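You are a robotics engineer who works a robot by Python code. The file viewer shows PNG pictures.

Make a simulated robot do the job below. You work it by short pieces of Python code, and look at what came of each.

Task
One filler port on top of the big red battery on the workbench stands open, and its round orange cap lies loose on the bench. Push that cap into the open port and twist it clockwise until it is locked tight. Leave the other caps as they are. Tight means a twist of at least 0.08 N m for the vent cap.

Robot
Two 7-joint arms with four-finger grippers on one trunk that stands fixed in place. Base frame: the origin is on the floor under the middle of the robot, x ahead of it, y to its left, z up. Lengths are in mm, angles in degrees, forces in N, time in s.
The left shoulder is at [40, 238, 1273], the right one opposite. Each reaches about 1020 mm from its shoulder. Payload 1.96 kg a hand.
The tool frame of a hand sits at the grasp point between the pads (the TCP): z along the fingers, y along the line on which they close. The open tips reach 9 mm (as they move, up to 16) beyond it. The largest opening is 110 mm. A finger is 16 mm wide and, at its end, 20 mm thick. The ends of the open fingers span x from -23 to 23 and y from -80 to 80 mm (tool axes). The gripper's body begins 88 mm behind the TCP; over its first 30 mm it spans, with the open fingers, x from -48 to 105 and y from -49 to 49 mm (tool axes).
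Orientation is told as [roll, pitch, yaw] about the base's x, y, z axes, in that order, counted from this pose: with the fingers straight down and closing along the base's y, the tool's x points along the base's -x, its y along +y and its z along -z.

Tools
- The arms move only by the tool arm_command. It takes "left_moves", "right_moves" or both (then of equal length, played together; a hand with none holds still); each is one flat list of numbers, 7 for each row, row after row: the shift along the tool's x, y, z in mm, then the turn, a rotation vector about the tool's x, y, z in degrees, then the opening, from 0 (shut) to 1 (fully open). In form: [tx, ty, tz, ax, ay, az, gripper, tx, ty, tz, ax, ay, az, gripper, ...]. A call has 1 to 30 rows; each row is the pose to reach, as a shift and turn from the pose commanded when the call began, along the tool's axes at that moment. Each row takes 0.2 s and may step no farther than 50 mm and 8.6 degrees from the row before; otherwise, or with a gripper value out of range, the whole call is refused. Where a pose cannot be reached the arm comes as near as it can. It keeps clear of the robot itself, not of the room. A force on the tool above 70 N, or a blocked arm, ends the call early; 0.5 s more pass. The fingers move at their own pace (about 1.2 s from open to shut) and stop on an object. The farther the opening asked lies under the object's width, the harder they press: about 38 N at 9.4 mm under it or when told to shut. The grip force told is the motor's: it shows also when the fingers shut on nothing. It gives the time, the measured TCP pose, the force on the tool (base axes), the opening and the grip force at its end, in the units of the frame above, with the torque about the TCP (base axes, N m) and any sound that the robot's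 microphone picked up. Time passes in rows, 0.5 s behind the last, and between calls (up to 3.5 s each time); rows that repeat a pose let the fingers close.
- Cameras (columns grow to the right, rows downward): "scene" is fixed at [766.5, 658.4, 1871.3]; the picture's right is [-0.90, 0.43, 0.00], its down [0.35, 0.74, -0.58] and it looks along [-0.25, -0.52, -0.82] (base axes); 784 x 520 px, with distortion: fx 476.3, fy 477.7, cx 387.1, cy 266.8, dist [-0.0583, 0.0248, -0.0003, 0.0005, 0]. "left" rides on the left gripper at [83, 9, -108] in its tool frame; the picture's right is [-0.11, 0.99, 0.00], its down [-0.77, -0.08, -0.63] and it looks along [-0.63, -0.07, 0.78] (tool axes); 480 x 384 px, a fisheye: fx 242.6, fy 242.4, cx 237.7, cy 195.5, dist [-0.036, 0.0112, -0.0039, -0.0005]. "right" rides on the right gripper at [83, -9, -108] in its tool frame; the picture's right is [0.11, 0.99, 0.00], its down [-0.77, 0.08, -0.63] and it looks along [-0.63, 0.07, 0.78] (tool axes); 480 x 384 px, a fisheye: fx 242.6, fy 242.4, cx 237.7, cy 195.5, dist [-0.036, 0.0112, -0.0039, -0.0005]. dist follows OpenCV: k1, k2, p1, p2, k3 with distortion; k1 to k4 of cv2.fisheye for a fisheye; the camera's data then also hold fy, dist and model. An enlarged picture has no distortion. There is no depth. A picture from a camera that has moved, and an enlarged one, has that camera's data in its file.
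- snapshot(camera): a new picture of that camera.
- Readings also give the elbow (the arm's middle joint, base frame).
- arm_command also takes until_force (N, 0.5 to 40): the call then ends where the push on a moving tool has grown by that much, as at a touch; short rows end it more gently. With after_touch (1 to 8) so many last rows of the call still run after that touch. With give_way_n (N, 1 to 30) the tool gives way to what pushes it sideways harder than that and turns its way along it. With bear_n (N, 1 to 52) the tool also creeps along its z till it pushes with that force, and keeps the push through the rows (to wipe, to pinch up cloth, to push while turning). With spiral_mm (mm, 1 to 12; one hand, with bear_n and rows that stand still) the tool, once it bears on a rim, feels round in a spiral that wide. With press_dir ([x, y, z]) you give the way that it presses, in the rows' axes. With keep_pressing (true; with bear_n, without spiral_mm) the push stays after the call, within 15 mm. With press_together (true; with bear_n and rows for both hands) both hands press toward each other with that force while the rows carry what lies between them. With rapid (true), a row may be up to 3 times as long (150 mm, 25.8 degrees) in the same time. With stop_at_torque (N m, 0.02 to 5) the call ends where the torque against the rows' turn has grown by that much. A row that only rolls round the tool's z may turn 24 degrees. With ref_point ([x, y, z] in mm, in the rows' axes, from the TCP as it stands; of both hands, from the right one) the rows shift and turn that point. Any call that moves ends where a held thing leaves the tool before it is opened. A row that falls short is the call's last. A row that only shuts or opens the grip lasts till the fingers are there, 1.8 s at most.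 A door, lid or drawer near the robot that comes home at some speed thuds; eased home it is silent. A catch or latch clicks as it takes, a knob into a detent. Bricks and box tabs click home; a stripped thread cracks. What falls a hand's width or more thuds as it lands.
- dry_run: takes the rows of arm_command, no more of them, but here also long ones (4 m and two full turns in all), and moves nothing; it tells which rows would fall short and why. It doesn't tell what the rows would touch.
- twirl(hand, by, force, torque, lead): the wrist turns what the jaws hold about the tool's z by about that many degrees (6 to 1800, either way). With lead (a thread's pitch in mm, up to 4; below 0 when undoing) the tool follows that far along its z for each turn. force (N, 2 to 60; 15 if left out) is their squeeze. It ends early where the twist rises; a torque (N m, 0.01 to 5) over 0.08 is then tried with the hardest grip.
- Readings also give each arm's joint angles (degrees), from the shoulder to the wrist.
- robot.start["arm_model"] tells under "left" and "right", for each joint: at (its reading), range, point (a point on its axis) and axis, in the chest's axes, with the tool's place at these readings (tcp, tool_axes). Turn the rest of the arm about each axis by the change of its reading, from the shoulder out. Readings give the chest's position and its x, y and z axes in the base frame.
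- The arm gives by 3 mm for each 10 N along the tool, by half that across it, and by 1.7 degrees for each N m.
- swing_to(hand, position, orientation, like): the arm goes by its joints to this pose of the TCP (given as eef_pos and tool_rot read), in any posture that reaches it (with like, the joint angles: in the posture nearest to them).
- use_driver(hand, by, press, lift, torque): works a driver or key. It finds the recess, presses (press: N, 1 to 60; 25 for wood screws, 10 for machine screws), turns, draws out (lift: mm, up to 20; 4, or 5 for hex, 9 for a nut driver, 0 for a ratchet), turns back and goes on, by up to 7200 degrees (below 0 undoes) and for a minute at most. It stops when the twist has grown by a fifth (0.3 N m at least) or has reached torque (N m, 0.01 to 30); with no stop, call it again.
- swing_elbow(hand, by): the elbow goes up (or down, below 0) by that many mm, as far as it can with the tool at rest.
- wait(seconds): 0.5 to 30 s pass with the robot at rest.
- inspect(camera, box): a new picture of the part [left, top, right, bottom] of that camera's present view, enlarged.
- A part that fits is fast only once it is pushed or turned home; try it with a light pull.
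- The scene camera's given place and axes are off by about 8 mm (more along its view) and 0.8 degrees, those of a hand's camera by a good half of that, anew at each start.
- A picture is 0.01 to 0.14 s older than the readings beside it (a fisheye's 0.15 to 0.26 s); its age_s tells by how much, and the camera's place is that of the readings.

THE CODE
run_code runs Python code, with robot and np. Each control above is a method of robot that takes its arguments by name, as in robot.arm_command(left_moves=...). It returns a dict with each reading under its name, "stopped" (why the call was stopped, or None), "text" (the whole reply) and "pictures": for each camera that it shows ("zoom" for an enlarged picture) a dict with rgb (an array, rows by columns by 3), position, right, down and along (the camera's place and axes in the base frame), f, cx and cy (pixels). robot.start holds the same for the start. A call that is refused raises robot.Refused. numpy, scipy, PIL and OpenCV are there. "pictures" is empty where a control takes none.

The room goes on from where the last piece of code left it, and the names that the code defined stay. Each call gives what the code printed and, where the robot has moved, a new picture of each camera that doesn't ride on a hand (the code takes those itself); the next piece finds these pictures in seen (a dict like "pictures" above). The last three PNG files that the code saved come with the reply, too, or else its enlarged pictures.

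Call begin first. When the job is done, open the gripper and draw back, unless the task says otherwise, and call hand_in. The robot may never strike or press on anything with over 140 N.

Request:
begin()

```text
The code runs in /workdir/runs/start0.
t: 0.0
left_eef_pos: [532.6, 501.4, 1424.6]
left_tool_rot: [0.0, -0.1, 20.1]
left_wrist_force: [-0.3, 0.3, -0.2]
left_ft_torque: [0.02, 0.03, -0.01]
left_opening: 110.1
left_grip_force: 0.1
left_joint angles: [117.6, -6.9, 72.0, 72.7, -1.9, 158.7, 55.1]
left_elbow: [428.5, 217.0, 1488.4]
right_eef_pos: [364.3, 0.2, 1389.0]
right_tool_rot: [0.1, 0.0, 20.0]
right_wrist_force: [-0.2, 0.3, 0.5]
right_ft_torque: [-0.02, 0.01, 0.0]
right_opening: 110.0
right_grip_force: 0.0
right_joint angles: [122.2, 15.6, -71.5, 106.3, -99.0, 131.1, -146.8]
right_elbow: [403.1, -326.7, 1513.9]
chest position: [-0.7, -0.6, 1272.2]
chest axes: [[1.0, 0.0, 0.0], [0.0, 1.0, 0.0], [0.0, 0.0, 1.0]]
at 0 s; pictures: scene
```

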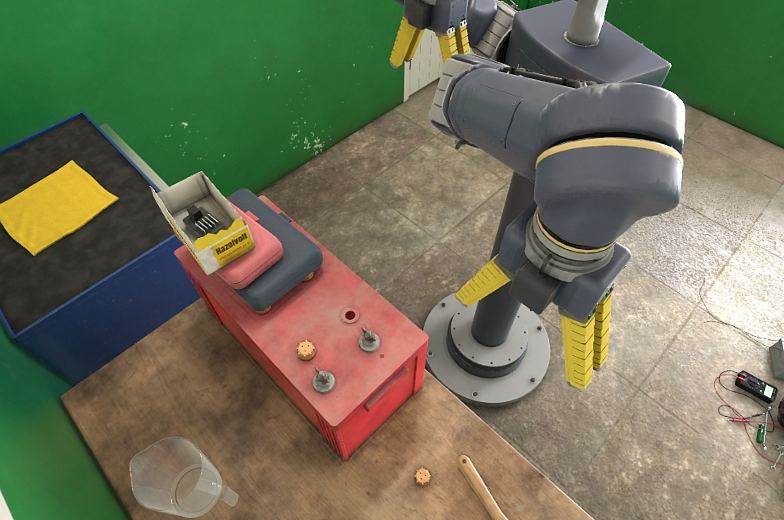

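```python
from PIL import Image
import cv2
print(robot.start.keys())
print(robot.start['arm_model'])
p=robot.start['pictures']['scene']
print({k:v for k,v in p.items() if k!='rgb'})
def save(p,n,s=1):
    im=Image.fromarray(p['rgb'])
    if s!=1: im=im.resize((im.width*s,im.height*s),Image.LANCZOS)
    im.save(n)
z1=robot.inspect(camera='scene',box=[270,280,430,420])['pictures']['zoom'];save(z1,'z1.png')
z2=robot.inspect(camera='scene',box=[380,440,480,520])['pictures']['zoom'];save(z2,'z2.png')
l=robot.snapshot(camera='left')['pictures']['left']
r=robot.snapshot(camera='right')['pictures']['right']
Image.fromarray(np.hstack([l['rgb'],r['rgb']])).save('lr.png')
print({k:v for k,v in l.items() if k!='rgb'})
print({k:v for k,v in z1.items() if k!='rgb'})
```

```text
dict_keys(['stopped', 'text', 't', 'left_eef_pos', 'left_tool_rot', 'left_wrist_force', 'left_ft_torque', 'left_opening', 'left_grip_force', 'left_joint angles', 'left_elbow', 'right_eef_pos', 'right_tool_rot', 'right_wrist_force', 'right_ft_torque', 'right_opening', 'right_grip_force', 'right_joint angles', 'right_elbow', 'chest position', 'chest axes', 'pictures', 'arm_model'])
{'left': {'at': [117.61, -6.89, 72.01, 72.69, -1.89, 158.7, 55.06], 'range': [[-66.0, 170.0], [-23.0, 147.0], [-147.0, 147.0], [2.0, 144.0], [-164.0, 164.0], [-164.0, 164.0], [-172.0, 172.0]], 'point': [[40.0, 161.1, 0.0], [40.0, 238.3, 0.0], [156.8, 222.4, 61.1], [427.9, 216.5, 214.4], [480.5, 298.5, 275.0], [532.3, 500.7, 379.8], [532.3, 500.8, 324.8]], 'axis': [[0.0, -1.0, 0.0], [-0.4634, 0.0, 0.8862], [-0.8798, 0.12, -0.46], [-0.4735, -0.3067, 0.8257], [-0.2217, -0.8657, -0.4487], [-0.4964, -0.7097, 0.4999], [-0.0002, -0.0003, 1.0]], 'slides': [False, False, False, False, False, False, False], 'tcp': [532.3, 500.8, 152.0], 'tool_axes':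 [[-0.9392, -0.3435, -0.0002], [-0.3435, 0.9392, 0.0002], [0.0002, 0.0003, -1.0]]}, 'right': {'at': [122.22, 15.64, -71.54, 106.27, -98.97, 131.05, -146.82], 'range': [[-66.0, 170.0], [-23.0, 147.0], [-147.0, 147.0], [2.0, 144.0], [-164.0, 164.0], [-164.0, 164.0], [-172.0, 172.0]], 'point': [[40.0, -161.1, 0.0], [40.0, -238.3, 0.0], [148.2, -274.1, 68.2], [402.1, -327.4, 240.6], [408.3, -222.8, 287.5], [365.7, -0.4, 344.5], [365.6, -0.3, 289.5]], 'axis': [[0.0, -1.0, 0.0], [0.5332, 0.0, -0.846], [0.8147, -0.2697, 0.5134], [-0.578, -0.305, 0.7569], [-0.1826, 0.9524, 0.2443], [-0.6936, 0.52, -0.4984], [-0.0011, 0.0019, -1.0]], 'slides': [False, False, False, False, False, False, False], 'tcp': [365.4, 0.0, 116.7], 'tool_axes': [[-0.9398, -0.3418, 0.0004], [-0.3418, 0.9398, 0.0021], [-0.0011, 0.0019, -1.0]]}}
{'position': array([ 766.5,  658.4, 1871.3]), 'right': array([-0.9007,  0.4345,  0.    ]), 'down': array([ 0.3547,  0.7353, -0.5775]), 'along': array([-0.2509, -0.5202, -0.8164]), 'f': 476.3, 'cx': 387.1, 'cy': 266.8, 'fy': 477.7, 'dist': array([-0.0583,  0.0248, -0.0003,  0.0005,  0.    ]), 'model': 'radial', 'age_s': 0.096}
{'position': array([ 451.8,  479.3, 1532. ]), 'right': array([-2.410e-01,  9.705e-01, -6.000e-04]), 'down': array([0.7554, 0.1879, 0.6278]), 'along': array([ 0.6093,  0.1509, -0.7784]), 'f': 242.6, 'cx': 237.7, 'cy': 195.5, 'fy': 242.4, 'dist': array([-0.036 ,  0.0112, -0.0039, -0.0005]), 'model': 'fisheye', 'age_s': 0.175}
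{'position': array([ 766.5,  658.4, 1871.3]), 'right': array([-0.9007,  0.4345,  0.    ]), 'down': array([ 0.3547,  0.7353, -0.5775]), 'along': array([-0.2509, -0.5202, -0.8164]), 'f': 1757.3, 'cx': 530.5, 'cy': -48.6, 'age_s': 0.096}
at 0 s; pictures: z1.png, z2.png, lr.png
```

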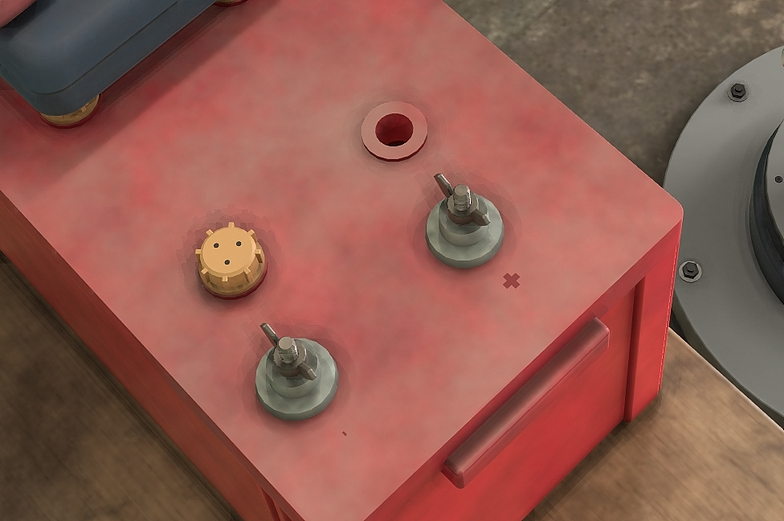

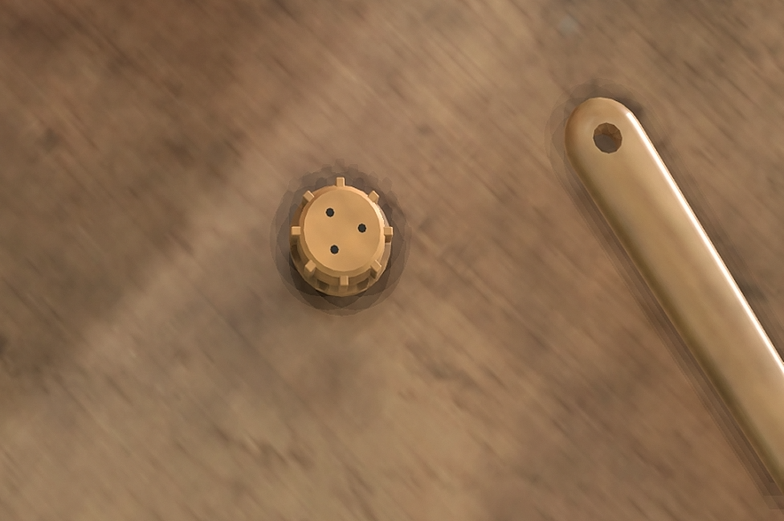

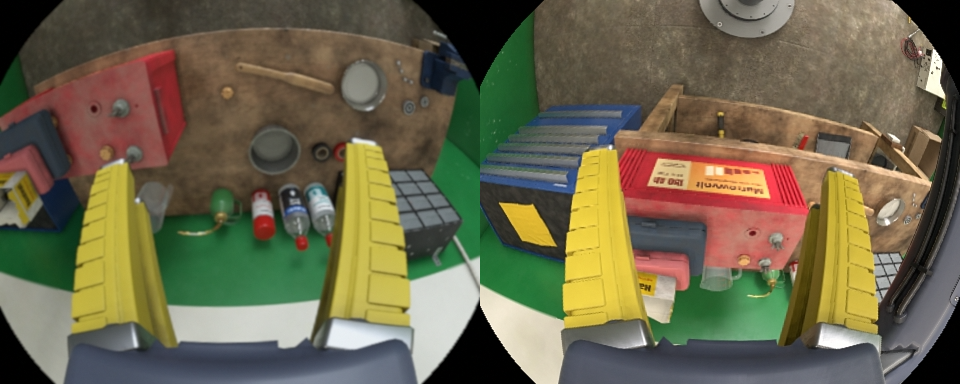

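```python
from scipy.spatial.transform import Rotation as Rot
def ray(p,u,v):
    m=p.get('model')
    fx=p['f'];fy=p.get('fy',fx)
    K=np.array([[fx,0,p['cx']],[0,fy,p['cy']],[0,0,1.]])
    pt=np.array([[[u,v]]],float)
    if m=='fisheye': x,y=cv2.fisheye.undistortPoints(pt,K,np.array(p['dist'],float))[0,0]
    elif m=='radial': x,y=cv2.undistortPoints(pt,K,np.array(p['dist'],float))[0,0]
    else: x,y=(u-p['cx'])/fx,(v-p['cy'])/fy
    d=x*np.array(p['right'])+y*np.array(p['down'])+np.array(p['along'])
    return np.array(p['position'],float),d/np.linalg.norm(d)
def tri(rs):
    A=np.zeros((3,3));b=np.zeros(3)
    for o,d in rs:
        M=np.eye(3)-np.outer(d,d);A+=M;b+=M@o
    X=np.linalg.solve(A,b)
    return X,[round(float(np.linalg.norm(np.cross(X-o,d))),2) for o,d in rs]
def atz(r,z):
    o,d=r;return o+d*(z-o[2])/d[2]
def proj(p,X):
    d=np.array(X,float)-p['position']
    c=np.array([d@p['right'],d@p['down'],d@p['along']])
    fx=p['f'];fy=p.get('fy',fx)
    K=np.array([[fx,0,p['cx']],[0,fy,p['cy']],[0,0,1.]])
    m=p.get('model')
    if m=='fisheye': return cv2.fisheye.projectPoints(c.reshape(1,1,3),np.zeros(3),np.zeros(3),K,np.array(p['dist'],float))[0][0,0]
    if m=='radial': return cv2.projectPoints(c.reshape(1,1,3),np.zeros(3),np.zeros(3),K,np.array(p['dist'],float))[0][0,0]
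    return np.array([fx*c[0]/c[2]+p['cx'],fy*c[1]/c[2]+p['cy']])
np.set_printoptions(precision=2,suppress=True)
print('port',tri([ray(z1,394,129),ray(l,94,108),ray(r,752-480,233)]))
print('cap2',tri([ray(z1,228,250),ray(l,107,153),ray(r,744-480,262)]))
print('loose',tri([ray(z2,341,230),ray(l,227,93)]))
print('term1',tri([ray(z1,461,190),ray(l,115,108),ray(r,775-480,243)]))
a=robot.inspect(camera='left',box=[60,60,260,200])['pictures']['zoom'];save(a,'a.png')
b=robot.inspect(camera='right',box=[220,190,340,290])['pictures']['zoom'];save(b,'b.png')
```

```text
port (array([ 637.69,  228.93, 1105.3 ]), [8.38, 7.84, 4.55])
cap2 (array([ 735.6 ,  263.04, 1116.91]), [6.92, 7.23, 5.03])
loose (array([620.01, 499.35, 875.86]), [8.54, 8.54])
term1 (array([ 625.91,  286.78, 1125.17]), [6.13, 6.71, 5.74])
at 0 s; pictures: a.png, b.png
```

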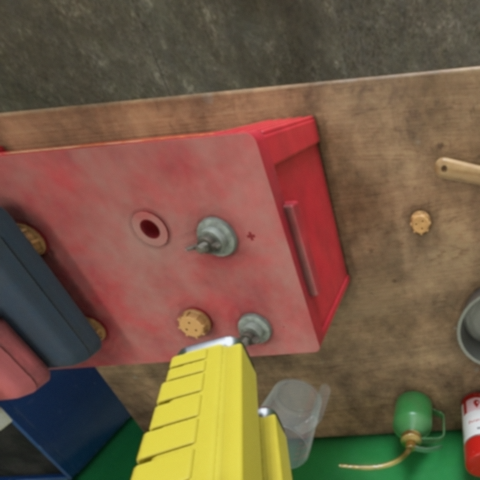

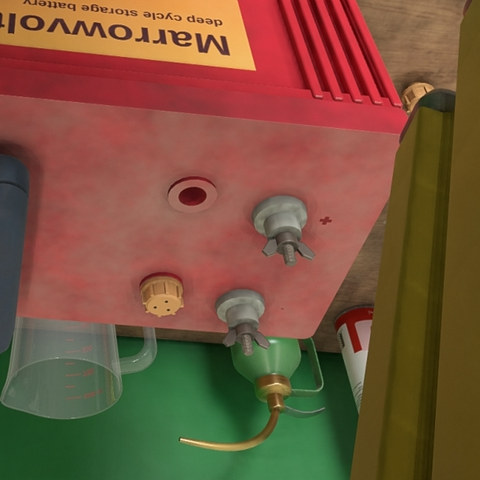

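```python
sc=robot.start['pictures']['scene']
for uv in [(428,337),(334,428),(175,250),(262,195)]: print(uv,atz(ray(sc,*uv),1102))
for uv in [(346,461),(421,388),(465,458),(503,519),(62,397)]: print(uv,atz(ray(sc,*uv),860))
R0=np.diag([-1.,1,-1])
def RM(rpy): return Rot.from_euler('xyz',rpy,degrees=True).as_matrix()@R0
def RPY(R): return Rot.from_matrix(R@R0.T).as_euler('xyz',degrees=True)
last=dict(robot.start)
def pose(h='left'): return np.array(last[h+'_eef_pos'],float),RM(last[h+'_tool_rot'])
def show(r,h='left'):
    print('t',r.get('t'),'stop',r.get('stopped'),'pos',r[h+'_eef_pos'],'rot',r[h+'_tool_rot'],'F',r[h+'_wrist_force'],'T',r[h+'_ft_torque'],'open',r[h+'_opening'],'gf',r[h+'_grip_force'])
    print('   joints',r[h+'_joint angles'],'elbow',r[h+'_elbow'], {k:v for k,v in r.items() if 'sound' in k})
def mkrows(P,R,P1,R1,g,step=30,astep=6,n=None):
    d=R.T@(np.array(P1,float)-P); rv=Rot.from_matrix(R.T@R1).as_rotvec(degrees=True)
    if n is None: n=max(1,int(np.ceil(max(np.linalg.norm(d)/step,np.linalg.norm(rv)/astep))))
    rows=[]
    for i in range(1,n+1): rows+= list(d*i/n)+list(rv*i/n)+[g]
    return [float(x) for x in rows]
cmd={'left':pose('left'),'right':pose('right')}
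grip={'left':1.0,'right':1.0}
def go(P1,rpy=None,g=None,h='left',step=30,astep=6,hold=1,**kw):
    global last
    P,R=cmd[h]
    R1=R if rpy is None else RM(rpy)
    if g is None: g=grip[h]
    rows=mkrows(P,R,P1,R1,g,step,astep)
    rows+=rows[-7:]*hold
    r=robot.arm_command(**{h+'_moves':rows},**kw)
    last=r;grip[h]=g
    cmd[h]=(np.array(P1,float),R1) if r['stopped'] is None else pose(h)
    show(r,h)
    return r
P,R=cmd['left']
for P1,rpy in [([620,499,1050],[0,0,20]),([620,499,870],[0,0,20]),([620,499,870],[0,0,0]),([638,229,1130],[0,0,-70]),([638,229,1130],[0,0,110])]:
    print(P1,rpy,robot.dry_run(left_moves=mkrows(P,R,P1,RM(rpy),1,n=4))['text'])
```

```text
(428, 337) [ 530.83  338.71 1102.  ]
(334, 428) [ 744.41  416.06 1102.  ]
(175, 250) [ 904.02  -58.86 1102.  ]
(262, 195) [ 696.23 -128.73 1102.  ]
(346, 461) [740.89 412.5  860.  ]
(421, 388) [530.48 341.6  860.  ]
(465, 458) [519.75 512.94 860.  ]
(503, 519) [512.34 642.69 860.  ]
(62, 397) [1262.68   18.47  860.  ]
[620, 499, 1050] [0, 0, 20] every row is in reach
[620, 499, 870] [0, 0, 20] every row is in reach
[620, 499, 870] [0, 0, 0] every row is in reach
[638, 229, 1130] [0, 0, -70] left hand would fall short: row 3, 4 (row 3: the arm would meet the robot's body; short by 22.0 mm and 5.0 degrees; another posture of the arm reaches the last pose)
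[638, 229, 1130] [0, 0, 110] left hand would fall short: row 3, 4 (row 3: joint 2, 6 at its end (1 is at the shoulder); short by 103.0 mm and 23.0 degrees; another posture of the arm reaches the last pose)
at 0 s; pictures: scene
```

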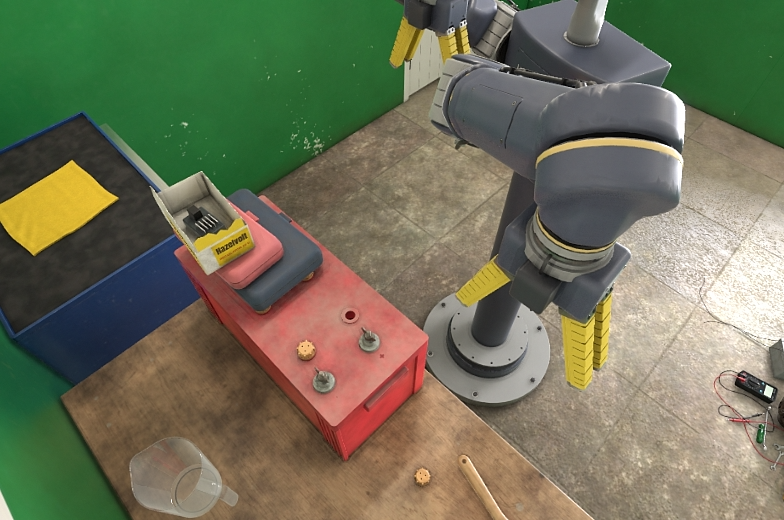

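```python
go([610,330,1300],[0,0,20],g=1.0)
s1=robot.snapshot(camera='left')['pictures']['left']
print(proj(s1,[638,229,1105]))
u,v=proj(s1,[660,255,1105])
c1=robot.inspect(camera='left',box=[int(u-60),int(v-60),int(u+60),int(v+60)])['pictures']['zoom'];save(c1,'a.png')
save(s1,'b.png',2)
```

```text
t 4.1 stop None pos [610.5, 328.5, 1300.3] rot [0.0, -0.1, 20.1] F [-1.2, -1.1, 0.3] T [0.0, -0.01, -0.02] open 110.1 gf 0.0
   joints [141.7, -15.2, 141.2, 84.1, 9.0, 88.1, 137.6] elbow [328.9, 143.9, 1597.2] {}
[159.39 100.86]
at 4 s; pictures: scene, a.png, b.png
```

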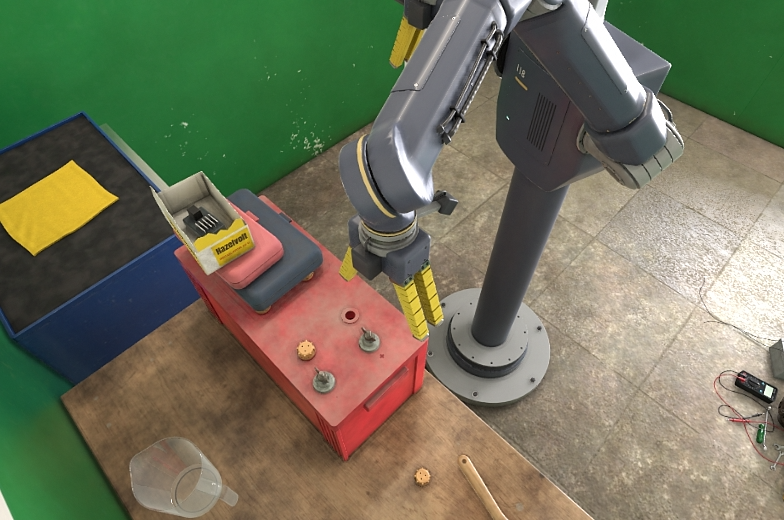

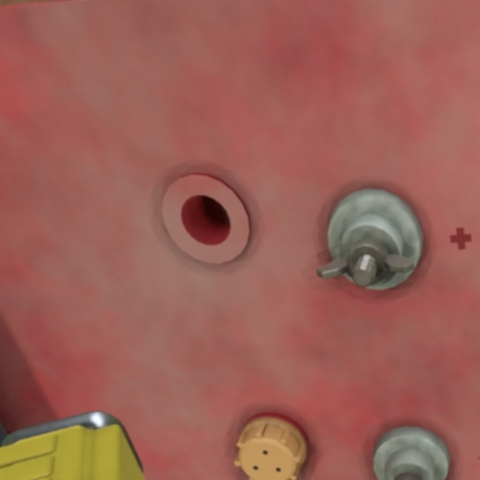

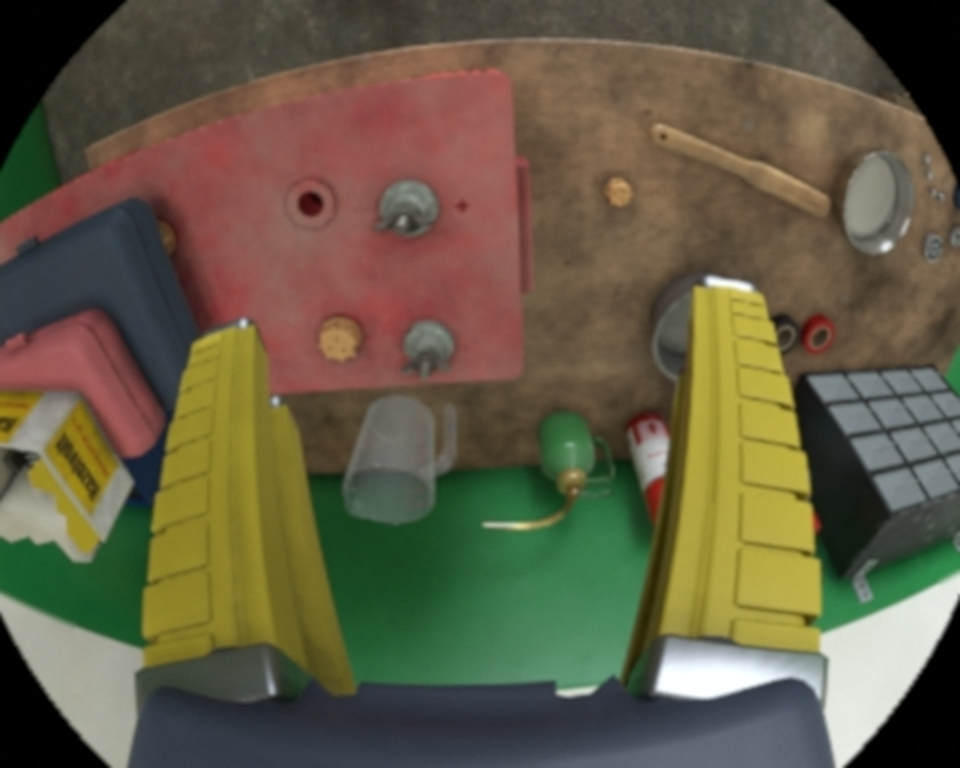

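```python
go([380,-60,1300],[0,0,45],h='right',g=1.0)
go([610,330,1300],[0,0,20],g=0.27,hold=6)
sc=robot.snapshot(camera='scene')['pictures']['scene']
u,v=proj(sc,[610,330,1330])
a=robot.inspect(camera='scene',box=[int(u-75),int(v-60),int(u+75),int(v+40)])['pictures']['zoom'];save(a,'a.png')
s2=robot.snapshot(camera='left')['pictures']['left']
r2=robot.snapshot(camera='right')['pictures']['right']
save(s2,'b.png',2);save(r2,'c.png',2)
```

```text
t 5.6 stop None pos [380.7, -62.0, 1303.2] rot [0.1, 0.2, 45.1] F [0.6, -0.4, -0.8] T [0.0, 0.0, -0.04] open 110.0 gf 0.0
   joints [115.0, 25.1, -75.1, 119.1, -100.3, 124.0, -168.4] elbow [412.4, -400.2, 1456.0] {}
t 8.2 stop None pos [610.5, 328.6, 1300.4] rot [0.0, -0.1, 20.1] F [0.3, -0.6, 0.0] T [0.01, -0.03, 0.01] open 30.6 gf 3.6
   joints [141.7, -15.2, 141.1, 84.1, 9.0, 88.1, 137.5] elbow [328.9, 140.6, 1595.8] {}
at 8 s; pictures: scene, a.png, b.png, c.png
```

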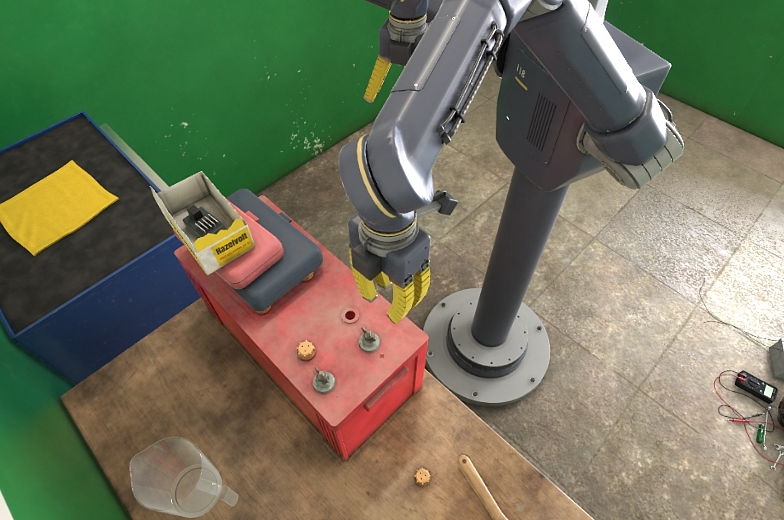

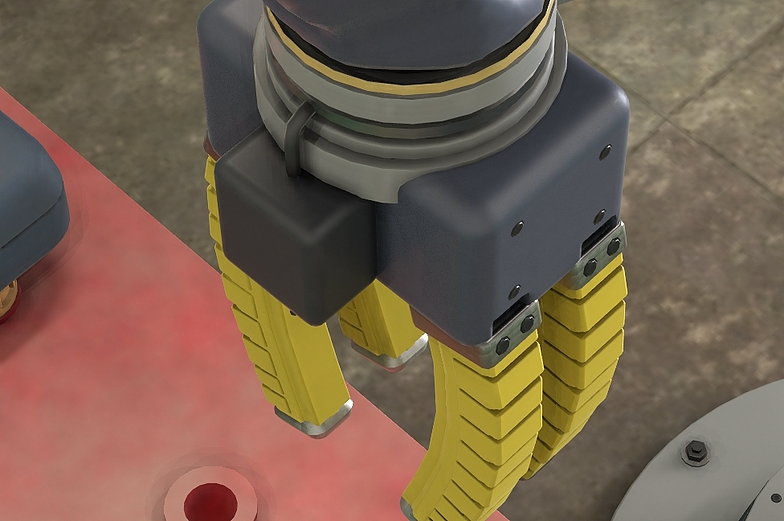

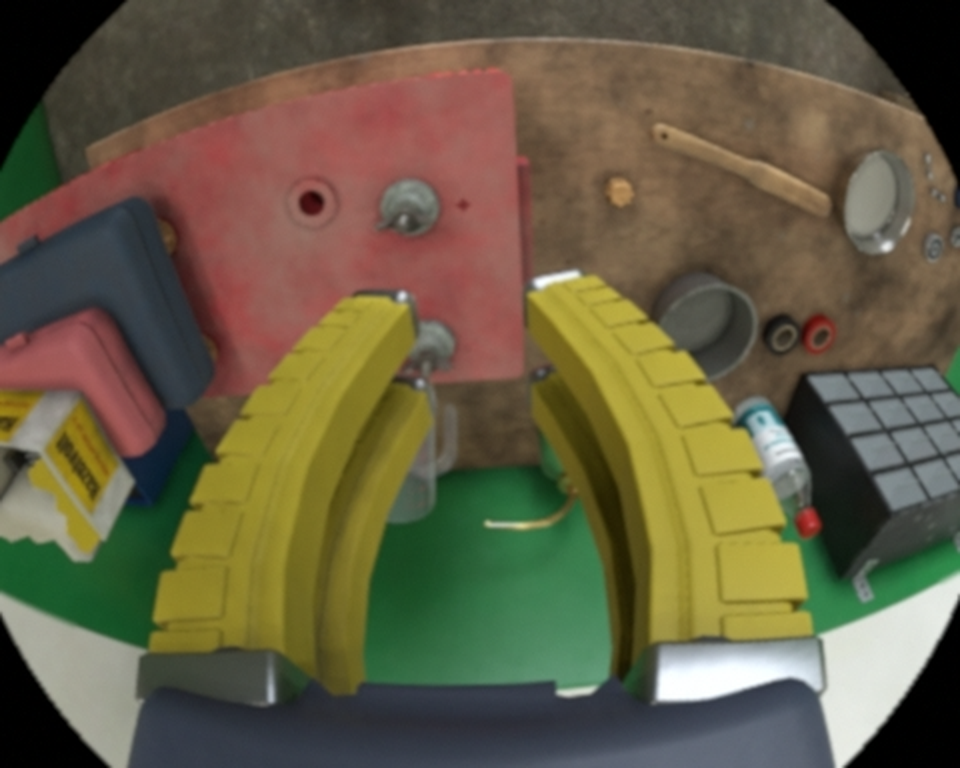

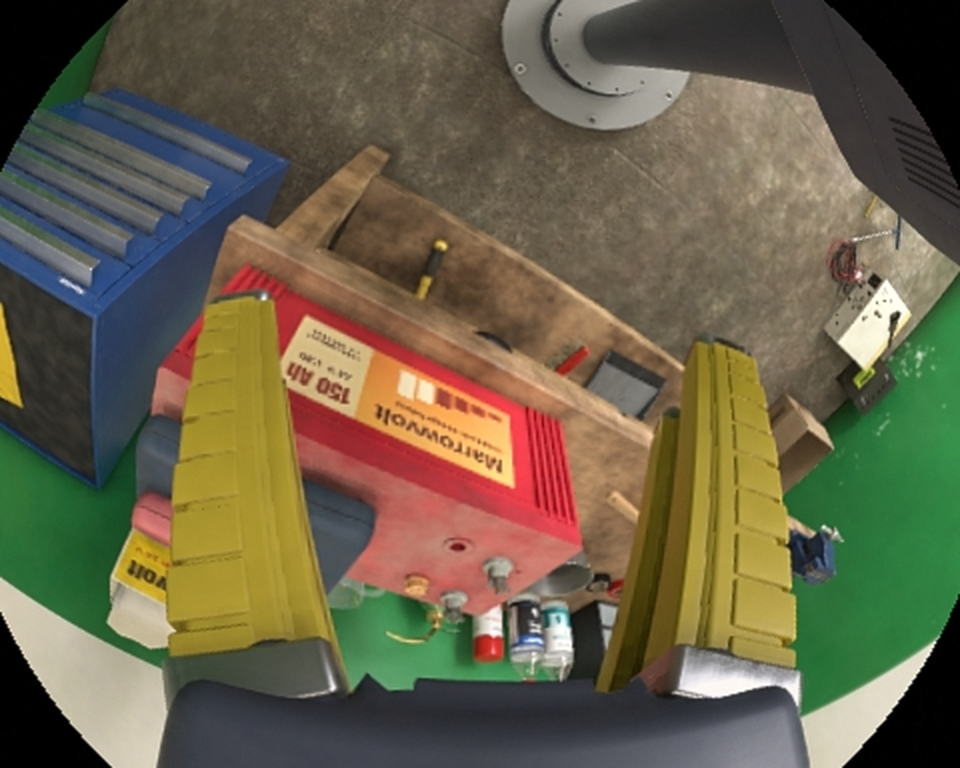

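```python
views=[]
def view(tag,h='left',pts=(),half=40):
    s=robot.snapshot(camera=h)['pictures'][h]
    zs=[]
    for X in pts:
        u,v=proj(s,X)
        u=min(max(u,half),480-half);v=min(max(v,half),384-half)
        zs.append(robot.inspect(camera=h,box=[int(u-half),int(v-half),int(u+half),int(v+half)])['pictures']['zoom'])
    d=dict(tag=tag,h=h,s=s,z=zs,pos=np.array(last[h+'_eef_pos']),rot=np.array(last[h+'_tool_rot']))
    views.append(d);return d
def tile(ps,n,cols=3):
    ims=[p['rgb'] for p in ps]
    H=max(i.shape[0] for i in ims);W=max(i.shape[1] for i in ims)
    rows=(len(ims)+cols-1)//cols
    out=np.zeros((rows*H,min(cols,len(ims))*W,3),np.uint8)
    for k,i in enumerate(ims): out[(k//cols)*H:(k//cols)*H+i.shape[0],(k%cols)*W:(k%cols)*W+i.shape[1]]=i
    Image.fromarray(out).save(n)
PORT=np.array([638,229,1105.]);TERM=np.array([626,287,1135.]);CAP2=np.array([735,263,1120.]);LC=np.array([620,499,878.])
v0=view('v0',pts=[PORT,TERM,CAP2,LC],half=30)
P,R=cmd['left']
for yaw in [-125,-100,-80,-55,-35,0,20,55,80,100,130]:
    print(yaw,robot.dry_run(left_moves=mkrows(P,R,[638,229,1135],RM([0,0,yaw]),0.3,n=6))['text'])
go([630,245,1200],[0,0,20],g=0.6)
v1=view('v1',pts=[PORT,TERM,CAP2],half=40)
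tile(v0['z']+v1['z']+[v1['s']],'a.png',4)
```

```text
-125 left hand would fall short: row 2, 3, 4, 5, 6 (row 2: the arm would meet the robot's body; short by 17.0 mm and 12.0 degrees; another posture of the arm reaches the last pose)
-100 left hand would fall short: row 2, 3, 4, 5, 6 (row 2: the arm would meet the robot's body; short by 17.0 mm and 10.0 degrees; another posture of the arm reaches the last pose)
-80 left hand would fall short: row 2, 3, 4, 5, 6 (row 2: the arm would meet the robot's body; short by 13.0 mm and 7.0 degrees; another posture of the arm reaches the last pose)
-55 left hand would fall short: row 2, 3, 4, 5, 6 (row 2: the arm would meet the robot's body; short by 14.0 mm and 5.0 degrees; another posture of the arm reaches the last pose)
-35 left hand would fall short: row 2, 3, 4, 5, 6 (row 2: the arm would meet the robot's body; short by 14.0 mm and 4.0 degrees; another posture of the arm reaches the last pose)
0 left hand would fall short: row 2, 3, 4, 5, 6 (row 2: the arm would meet the robot's body; short by 22.0 mm and 2.0 degrees; another posture of the arm reaches the last pose)
20 left hand would fall short: row 2, 3, 4, 5, 6 (row 2: the arm would meet the robot's body; short by 19.0 mm and 0.0 degrees; another posture of the arm reaches the last pose)
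55 left hand would fall short: row 2, 3, 4, 5, 6 (row 2: the arm would meet the robot's body; short by 16.0 mm and 3.0 degrees; another posture of the arm reaches the last pose)
80 left hand would fall short: row 2, 3, 4, 5, 6 (row 2: the arm would meet the robot's body; short by 16.0 mm and 5.0 degrees; another posture of the arm reaches the last pose)
100 left hand would fall short: row 2, 3, 4, 5, 6 (row 2: the arm would meet the robot's body; short by 16.0 mm and 6.0 degrees; another posture of the arm reaches the last pose)
130 left hand would fall short: row 2, 3, 4, 5, 6 (row 2: the arm would meet the robot's body; short by 17.0 mm and 9.0 degrees; another posture of the arm reaches the last pose)
t 9.2 stop None pos [614.2, 306.1, 1274.1] rot [0.0, -0.1, 20.1] F [1.3, 0.1, 0.8] T [0.02, 0.03, -0.04] open 66.5 gf 2.1
   joints [141.8, -15.6, 146.0, 86.5, 10.0, 82.5, 142.7] elbow [329.0, 135.5, 1595.3] {}
at 9 s; pictures: scene, a.png
```

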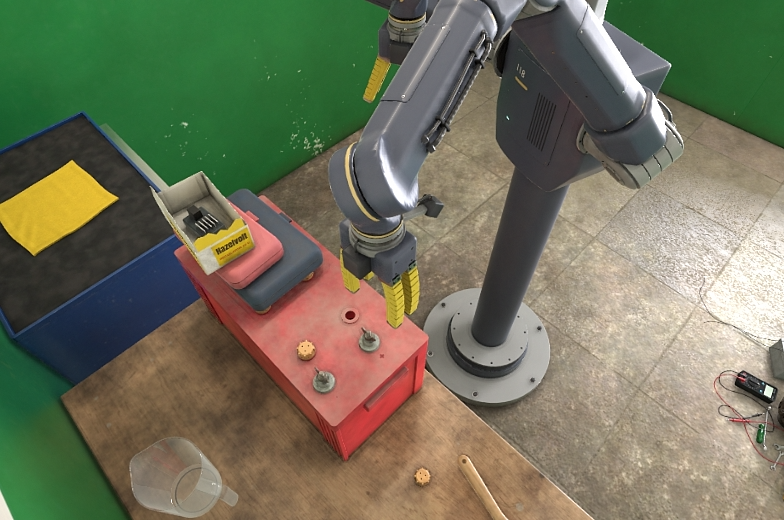

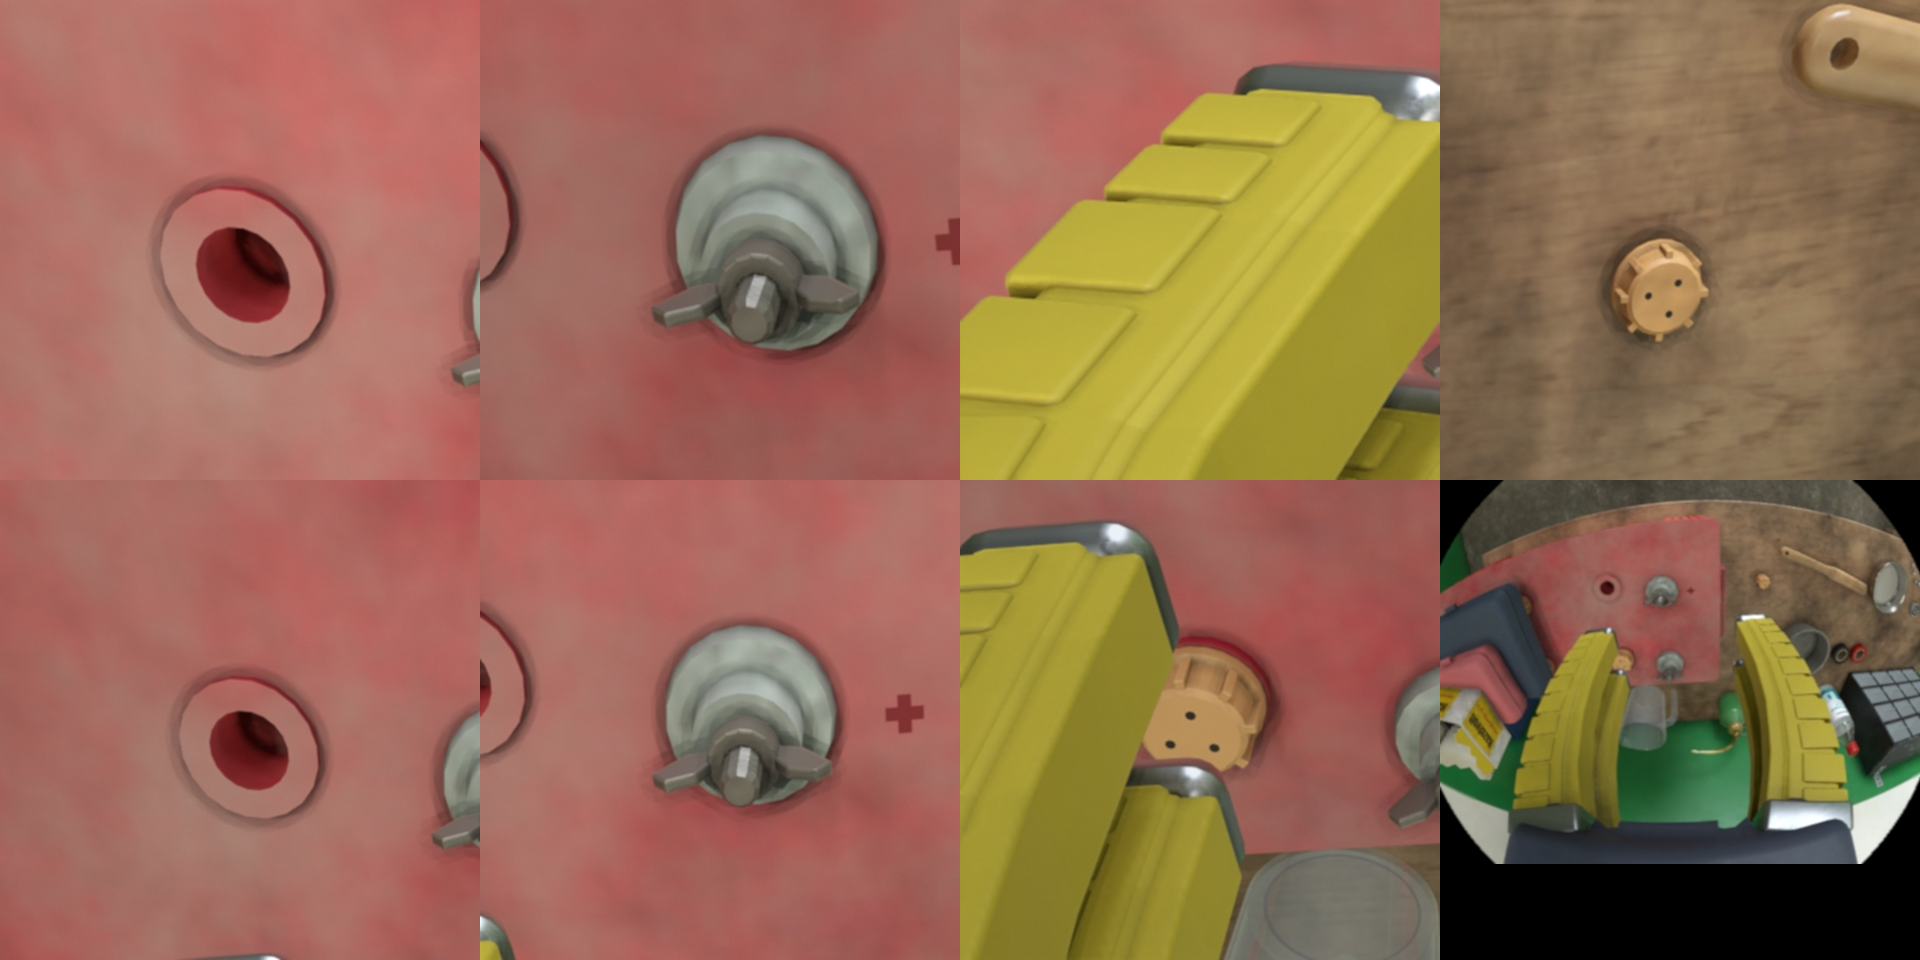

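```python
print(last['text'])
cmd['left']=pose('left')
from scipy.optimize import least_squares
AM=robot.start['arm_model'];CH=np.array(robot.start['chest position'])
def fk(h,q):
    m=AM[h];R=np.eye(3);t=np.zeros(3);pts=[]
    for i in range(7):
        a=np.array(m['axis'][i]);a=a/np.linalg.norm(a);p=np.array(m['point'][i])
        pts.append(R@p+t+CH)
        Ri=Rot.from_rotvec(a*np.radians(q[i]-m['at'][i])).as_matrix()
        t=R@(p-Ri@p)+t;R=R@Ri
    return R@np.array(m['tcp'])+t+CH,R@np.array(m['tool_axes']).T,pts
print(fk('left',last['left_joint angles'])[0],RPY(fk('left',last['left_joint angles'])[1]))
def iks(h,P,R,n=60,seed=0):
    rg=np.array(AM[h]['range']);rng=np.random.default_rng(seed);out=[]
    def f(q):
        p,r,_=fk(h,q);return np.r_[p-P,Rot.from_matrix(r@R.T).as_rotvec(degrees=True)*5]
    for k in range(n):
        s=least_squares(f,rng.uniform(rg[:,0],rg[:,1]),bounds=(rg[:,0],rg[:,1]),max_nfev=60)
        if s.cost<0.5: out.append((s.x,fk(h,s.x)[2][3],min((s.x-rg[:,0]).min(),(rg[:,1]-s.x).min())))
    return out
for q,e,mg in sorted(iks('left',np.array([638,229,1130.]),RM([0,0,-80]),80),key=lambda x:x[0][2]): print(q.round(0),e.round(0),round(mg))
```

```text
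t: 9.2
left_eef_pos: [614.2, 306.1, 1274.1]
left_tool_rot: [0.0, -0.1, 20.1]
left_wrist_force: [1.3, 0.1, 0.8]
left_ft_torque: [0.02, 0.03, -0.04]
left_opening: 66.5
left_grip_force: 2.1
left_joint angles: [141.8, -15.6, 146.0, 86.5, 10.0, 82.5, 142.7]
left_elbow: [329.0, 135.5, 1595.3]
left hand out of reach, approached as far as the arm can: row 2 (row 2: the arm would meet the robot's body; short by 16.0 mm and 0.0 degrees)
right_eef_pos: [381.4, -62.8, 1303.7]
right_tool_rot: [0.1, 0.3, 45.0]
right_wrist_force: [0.3, -0.9, 0.4]
right_ft_torque: [0.01, 0.0, -0.02]
right_opening: 110.0
right_grip_force: 0.0
right_joint angles: [115.1, 25.1, -75.2, 119.0, -100.4, 124.1, -168.5]
right_elbow: [412.4, -400.2, 1456.0]
left joints allow a turn about the tool's z of: [310.0, 0.0]
chest position: [-0.6, -0.8, 1272.2]
chest axes: [[1.0, -0.0001, -0.0001], [0.0001, 1.0, 0.0002], [0.0001, -0.0002, 1.0]]
[ 613.4   305.8  1272.72] [ 0.07 -0.01 20.13]
[ 128.   25. -143.   90.  -71.   72.  119.] [ 379.  403. 1505.] 4
[ 114.   35. -117.   90.  138.  -94.   -3.] [ 393.  465. 1415.] 26
[ 104.   37.  -99.   90. -114.  109.  117.] [ 402.  480. 1355.] 48
[ 102.   38.  -96.   90. -117.  111.  116.] [ 403.  481. 1346.] 47
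[ 102.   38.  -96.   90. -117.  111.  116.] [ 403.  481. 1344.] 47
[ 101.   38.  -94.   90. -119.  113.  116.] [ 404.  482. 1338.] 45
[  99.   38.  -91.   90.  135. -116.   12.] [ 406.  482. 1327.] 29
[  97.   38.  -88.   90. -124.  118.  113.] [ 407.  482. 1319.] 40
[  96.   38.  -87.   90.  136. -119.   14.] [ 407.  482. 1315.] 28
[  96.   38.  -86.   90. -126.  120.  112.] [ 408.  482. 1312.] 38
[  95.   38.  -85.   90.  136. -121.   15.] [ 408.  481. 1308.] 28
[  92.   37.  -80.   90.  136. -126.   18.] [ 411.  480. 1292.] 28
[  82.   35.  -64.   90.  141. -145.   31.] [ 418.  465. 1235.] 19
[  82.   35.  -63.   90.  142. -146.   32.] [ 419.  465. 1233.] 18
[  82.   35.  -63.   90. -156.  147.   94.] [ 419.  464. 1232.] 8
[  81.   34.  -62.   90.  143. -148.   33.] [ 419.  463. 1229.] 16
[  80.   34.  -60.   90. -163.  152.   89.] [ 420.  459. 1221.] 1
[  80.   33.  -59.   90. -164.  153.   88.] [ 421.  458. 1219.] 0
[  79.   33.  -59.   90.  146. -154.   38.] [ 421.  457. 1217.] 10
[  78.   33.  -56.   90.  148. -159.   42.] [ 422.  453. 1208.] 5
[  78.   33.  -56.   90.  149. -160.   42.] [ 422.  453. 1208.] 4
[-62. 147.  57.  90. 140. -89.  -6.] [ 389.  455. 1436.] 0
[-62. 147.  57.  90. -92.  89. 121.] [ 390.  455. 1436.] 0
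[-62. 147.  58.  90. -93.  89. 121.] [ 390.  456. 1435.] 0
[-63. 147.  59.  90. -93.  90. 121.] [ 390.  457. 1432.] 0
[-63. 147.  59.  90. -93.  90. 121.] [ 390.  457. 1432.] 0
[-65. 146.  63.  90. -98.  93. 121.] [ 392.  464. 1417.] 1
at 9 s; pictures: none, as the robot has not moved
```

```python
_go=go
def go(P1,rpy=None,g=None,h='left',**kw):
    r=_go(P1,rpy,g,h,**kw)
    extra=[l for l in r['text'].split('\n') if not l.startswith(('left_','right_','chest','t:'))]
    if extra: print('   !!',extra)
    if 'out of reach' in r['text']: cmd[h]=pose(h)
    return r
go([600,480,1310],[0,0,20],g=0.6)
for q,e,mg in sorted(iks('left',np.array([620,480,1300.]),RM([0,0,-20]),60),key=lambda x:x[0][2]):
    if mg>5: print(q.round(0),e.round(0),round(mg))
print()
for q,e,mg in sorted(iks('left',np.array([620,499,875.]),RM([0,0,20]),60),key=lambda x:x[0][2]):
    if mg>5: print(q.round(0),e.round(0),round(mg))
```

```text
t 11.1 stop None pos [601.9, 480.5, 1309.7] rot [0.0, -0.1, 20.1] F [0.3, -1.5, -0.2] T [-0.01, 0.02, 0.01] open 66.5 gf 2.3
   joints [134.5, -5.0, 124.9, 75.0, 9.7, 96.5, 119.8] elbow [370.1, 227.0, 1570.9] {}
   !! ["left joints allow a turn about the tool's z of: [310.0, -110.0]"]
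[ 120.   51. -102.   71.  156. -137.   52.] [ 304.  563. 1418.] 8
[ 116.   52.  -94.   71.  157. -143.   57.] [ 310.  564. 1402.] 7
[-37. 141.  28.  71. -79. 103. 136.] [ 276.  506. 1534.] 6
[101.  -7.  67.  71.  17. 159.  24.] [ 471.  211. 1372.] 5
[109. -10.  81.  72.  24. 136.  43.] [ 455.  196. 1421.] 13
[112. -10.  86.  72.  25. 131.  48.] [ 449.  194. 1436.] 13
[119. -10.  99.  71.  23. 118.  59.] [ 430.  196. 1479.] 13
[ 125.   -8.  111.   71.  -93. -107.  -42.] [ 408.  208. 1517.] 15

[  81.   56. -102.   77.  113.  -83.   65.] [ 309.  587. 1222.] 45
[  75.   57.  -93.   77. -120.   88. -164.] [ 302.  588. 1202.] 8
[ 67.  56. -78.  77. 108. -95.  69.] [ 293.  587. 1170.] 56
[  39.   37.  -15.   77.   95. -141.   78.] [ 287.  500. 1014.] 23
[  38.   34.   -9.   77.   94. -147.   79.] [292. 479. 999.] 17
[ 37.  29.  -1.  77. 140. 155. 128.] [300. 450. 983.] 9
[  46.    3.   40.   77.   36. -152.   40.] [376. 284. 987.] 12
[  49.    1.   45.   77.   24. -147.   31.] [388. 266. 999.] 17
[  49.    0.   46.   77.   23. -146.   29.] [ 390.  263. 1001.] 18
[  65.   -9.   76.   77.  -26. -115.   -6.] [ 445.  202. 1095.] 14
[ 91.  -5. 121.  77.  61.  71. 111.] [ 483.  228. 1266.] 18
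[ 95.  -2. 128.  77.  56.  64. 115.] [ 482.  246. 1293.] 19
at 11 s; pictures: scene
```

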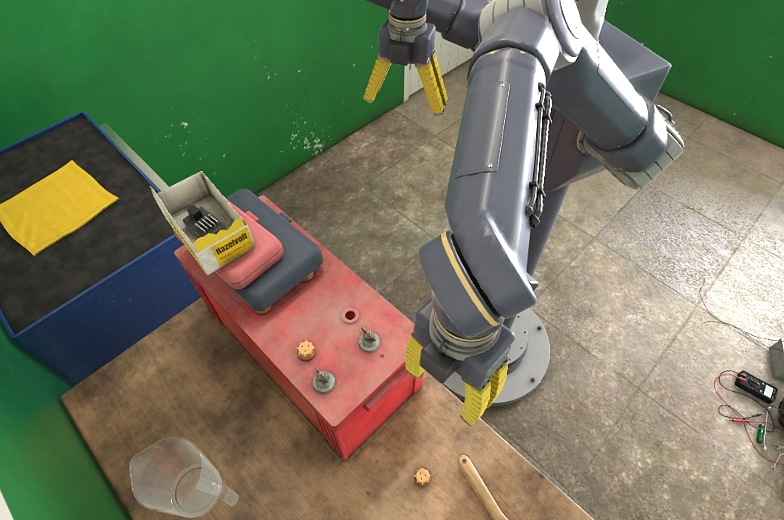

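```python
go([480,660,1380],[0,0,20],g=0.6)
sol=[(q,e,mg) for q,e,mg in iks('left',np.array([480,660,1300.]),RM([0,0,20]),80) if q[4]>60 and q[5]<0 and q[2]<0]
for q,e,mg in sorted(sol,key=lambda x:x[0][2]): print(q.round(0),e.round(0),round(mg))
```

```text
t 13.3 stop None pos [480.3, 663.0, 1380.5] rot [0.0, -0.1, 20.1] F [-0.6, 0.0, 0.6] T [0.0, -0.01, -0.03] open 66.5 gf 2.4
   joints [143.2, 12.8, 117.3, 66.1, -5.4, 103.3, 105.6] elbow [304.6, 365.3, 1605.1] {}
   !! ["left joints allow a turn about the tool's z of: [300.0, -130.0]"]
[ 156.   65. -146.   76.  156. -128.   66.] [ 146.  633. 1444.] 1
[ 153.   67. -140.   76.  156. -132.   70.] [ 149.  637. 1432.] 7
[ 151.   68. -137.   76.  156. -134.   72.] [ 151.  639. 1425.] 8
[ 132.   72. -108.   76.  163. -154.   90.] [ 170.  649. 1378.] 1
[ 132.   72. -107.   76.  163. -155.   90.] [ 170.  649. 1376.] 1
[ 131.   72. -106.   76.  163. -156.   91.] [ 171.  649. 1375.] 1
[ 131.   72. -105.   76.  164. -156.   91.] [ 171.  649. 1375.] 0
[ 131.   72. -105.   76.  164. -157.   92.] [ 171.  649. 1374.] 0
at 13 s; pictures: scene
```

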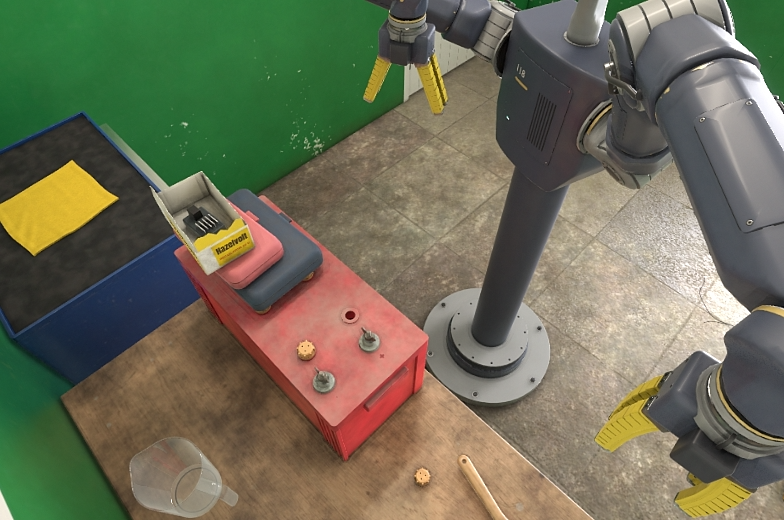

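```python
def swing(h,P,rpy,like=None):
    global last
    kw={} if like is None else dict(like=[float(x) for x in like])
    try:
        r=robot.swing_to(hand=h,position=[float(x) for x in P],orientation=[float(x) for x in rpy],**kw)
    except robot.Refused as e:
        print('refused',e);return None
    last=r;cmd[h]=(np.array(P,float),RM(rpy));show(r,h)
    print([l for l in r['text'].split('\n') if not l.startswith(('left_','right_','chest','t:'))])
    return r
r=swing('left',[480,640,1260],[0,0,20],[138,68,-125,80,150,-130,72])
```

```text
refused it found no way there; nothing moved
at 13 s; pictures: scene
```

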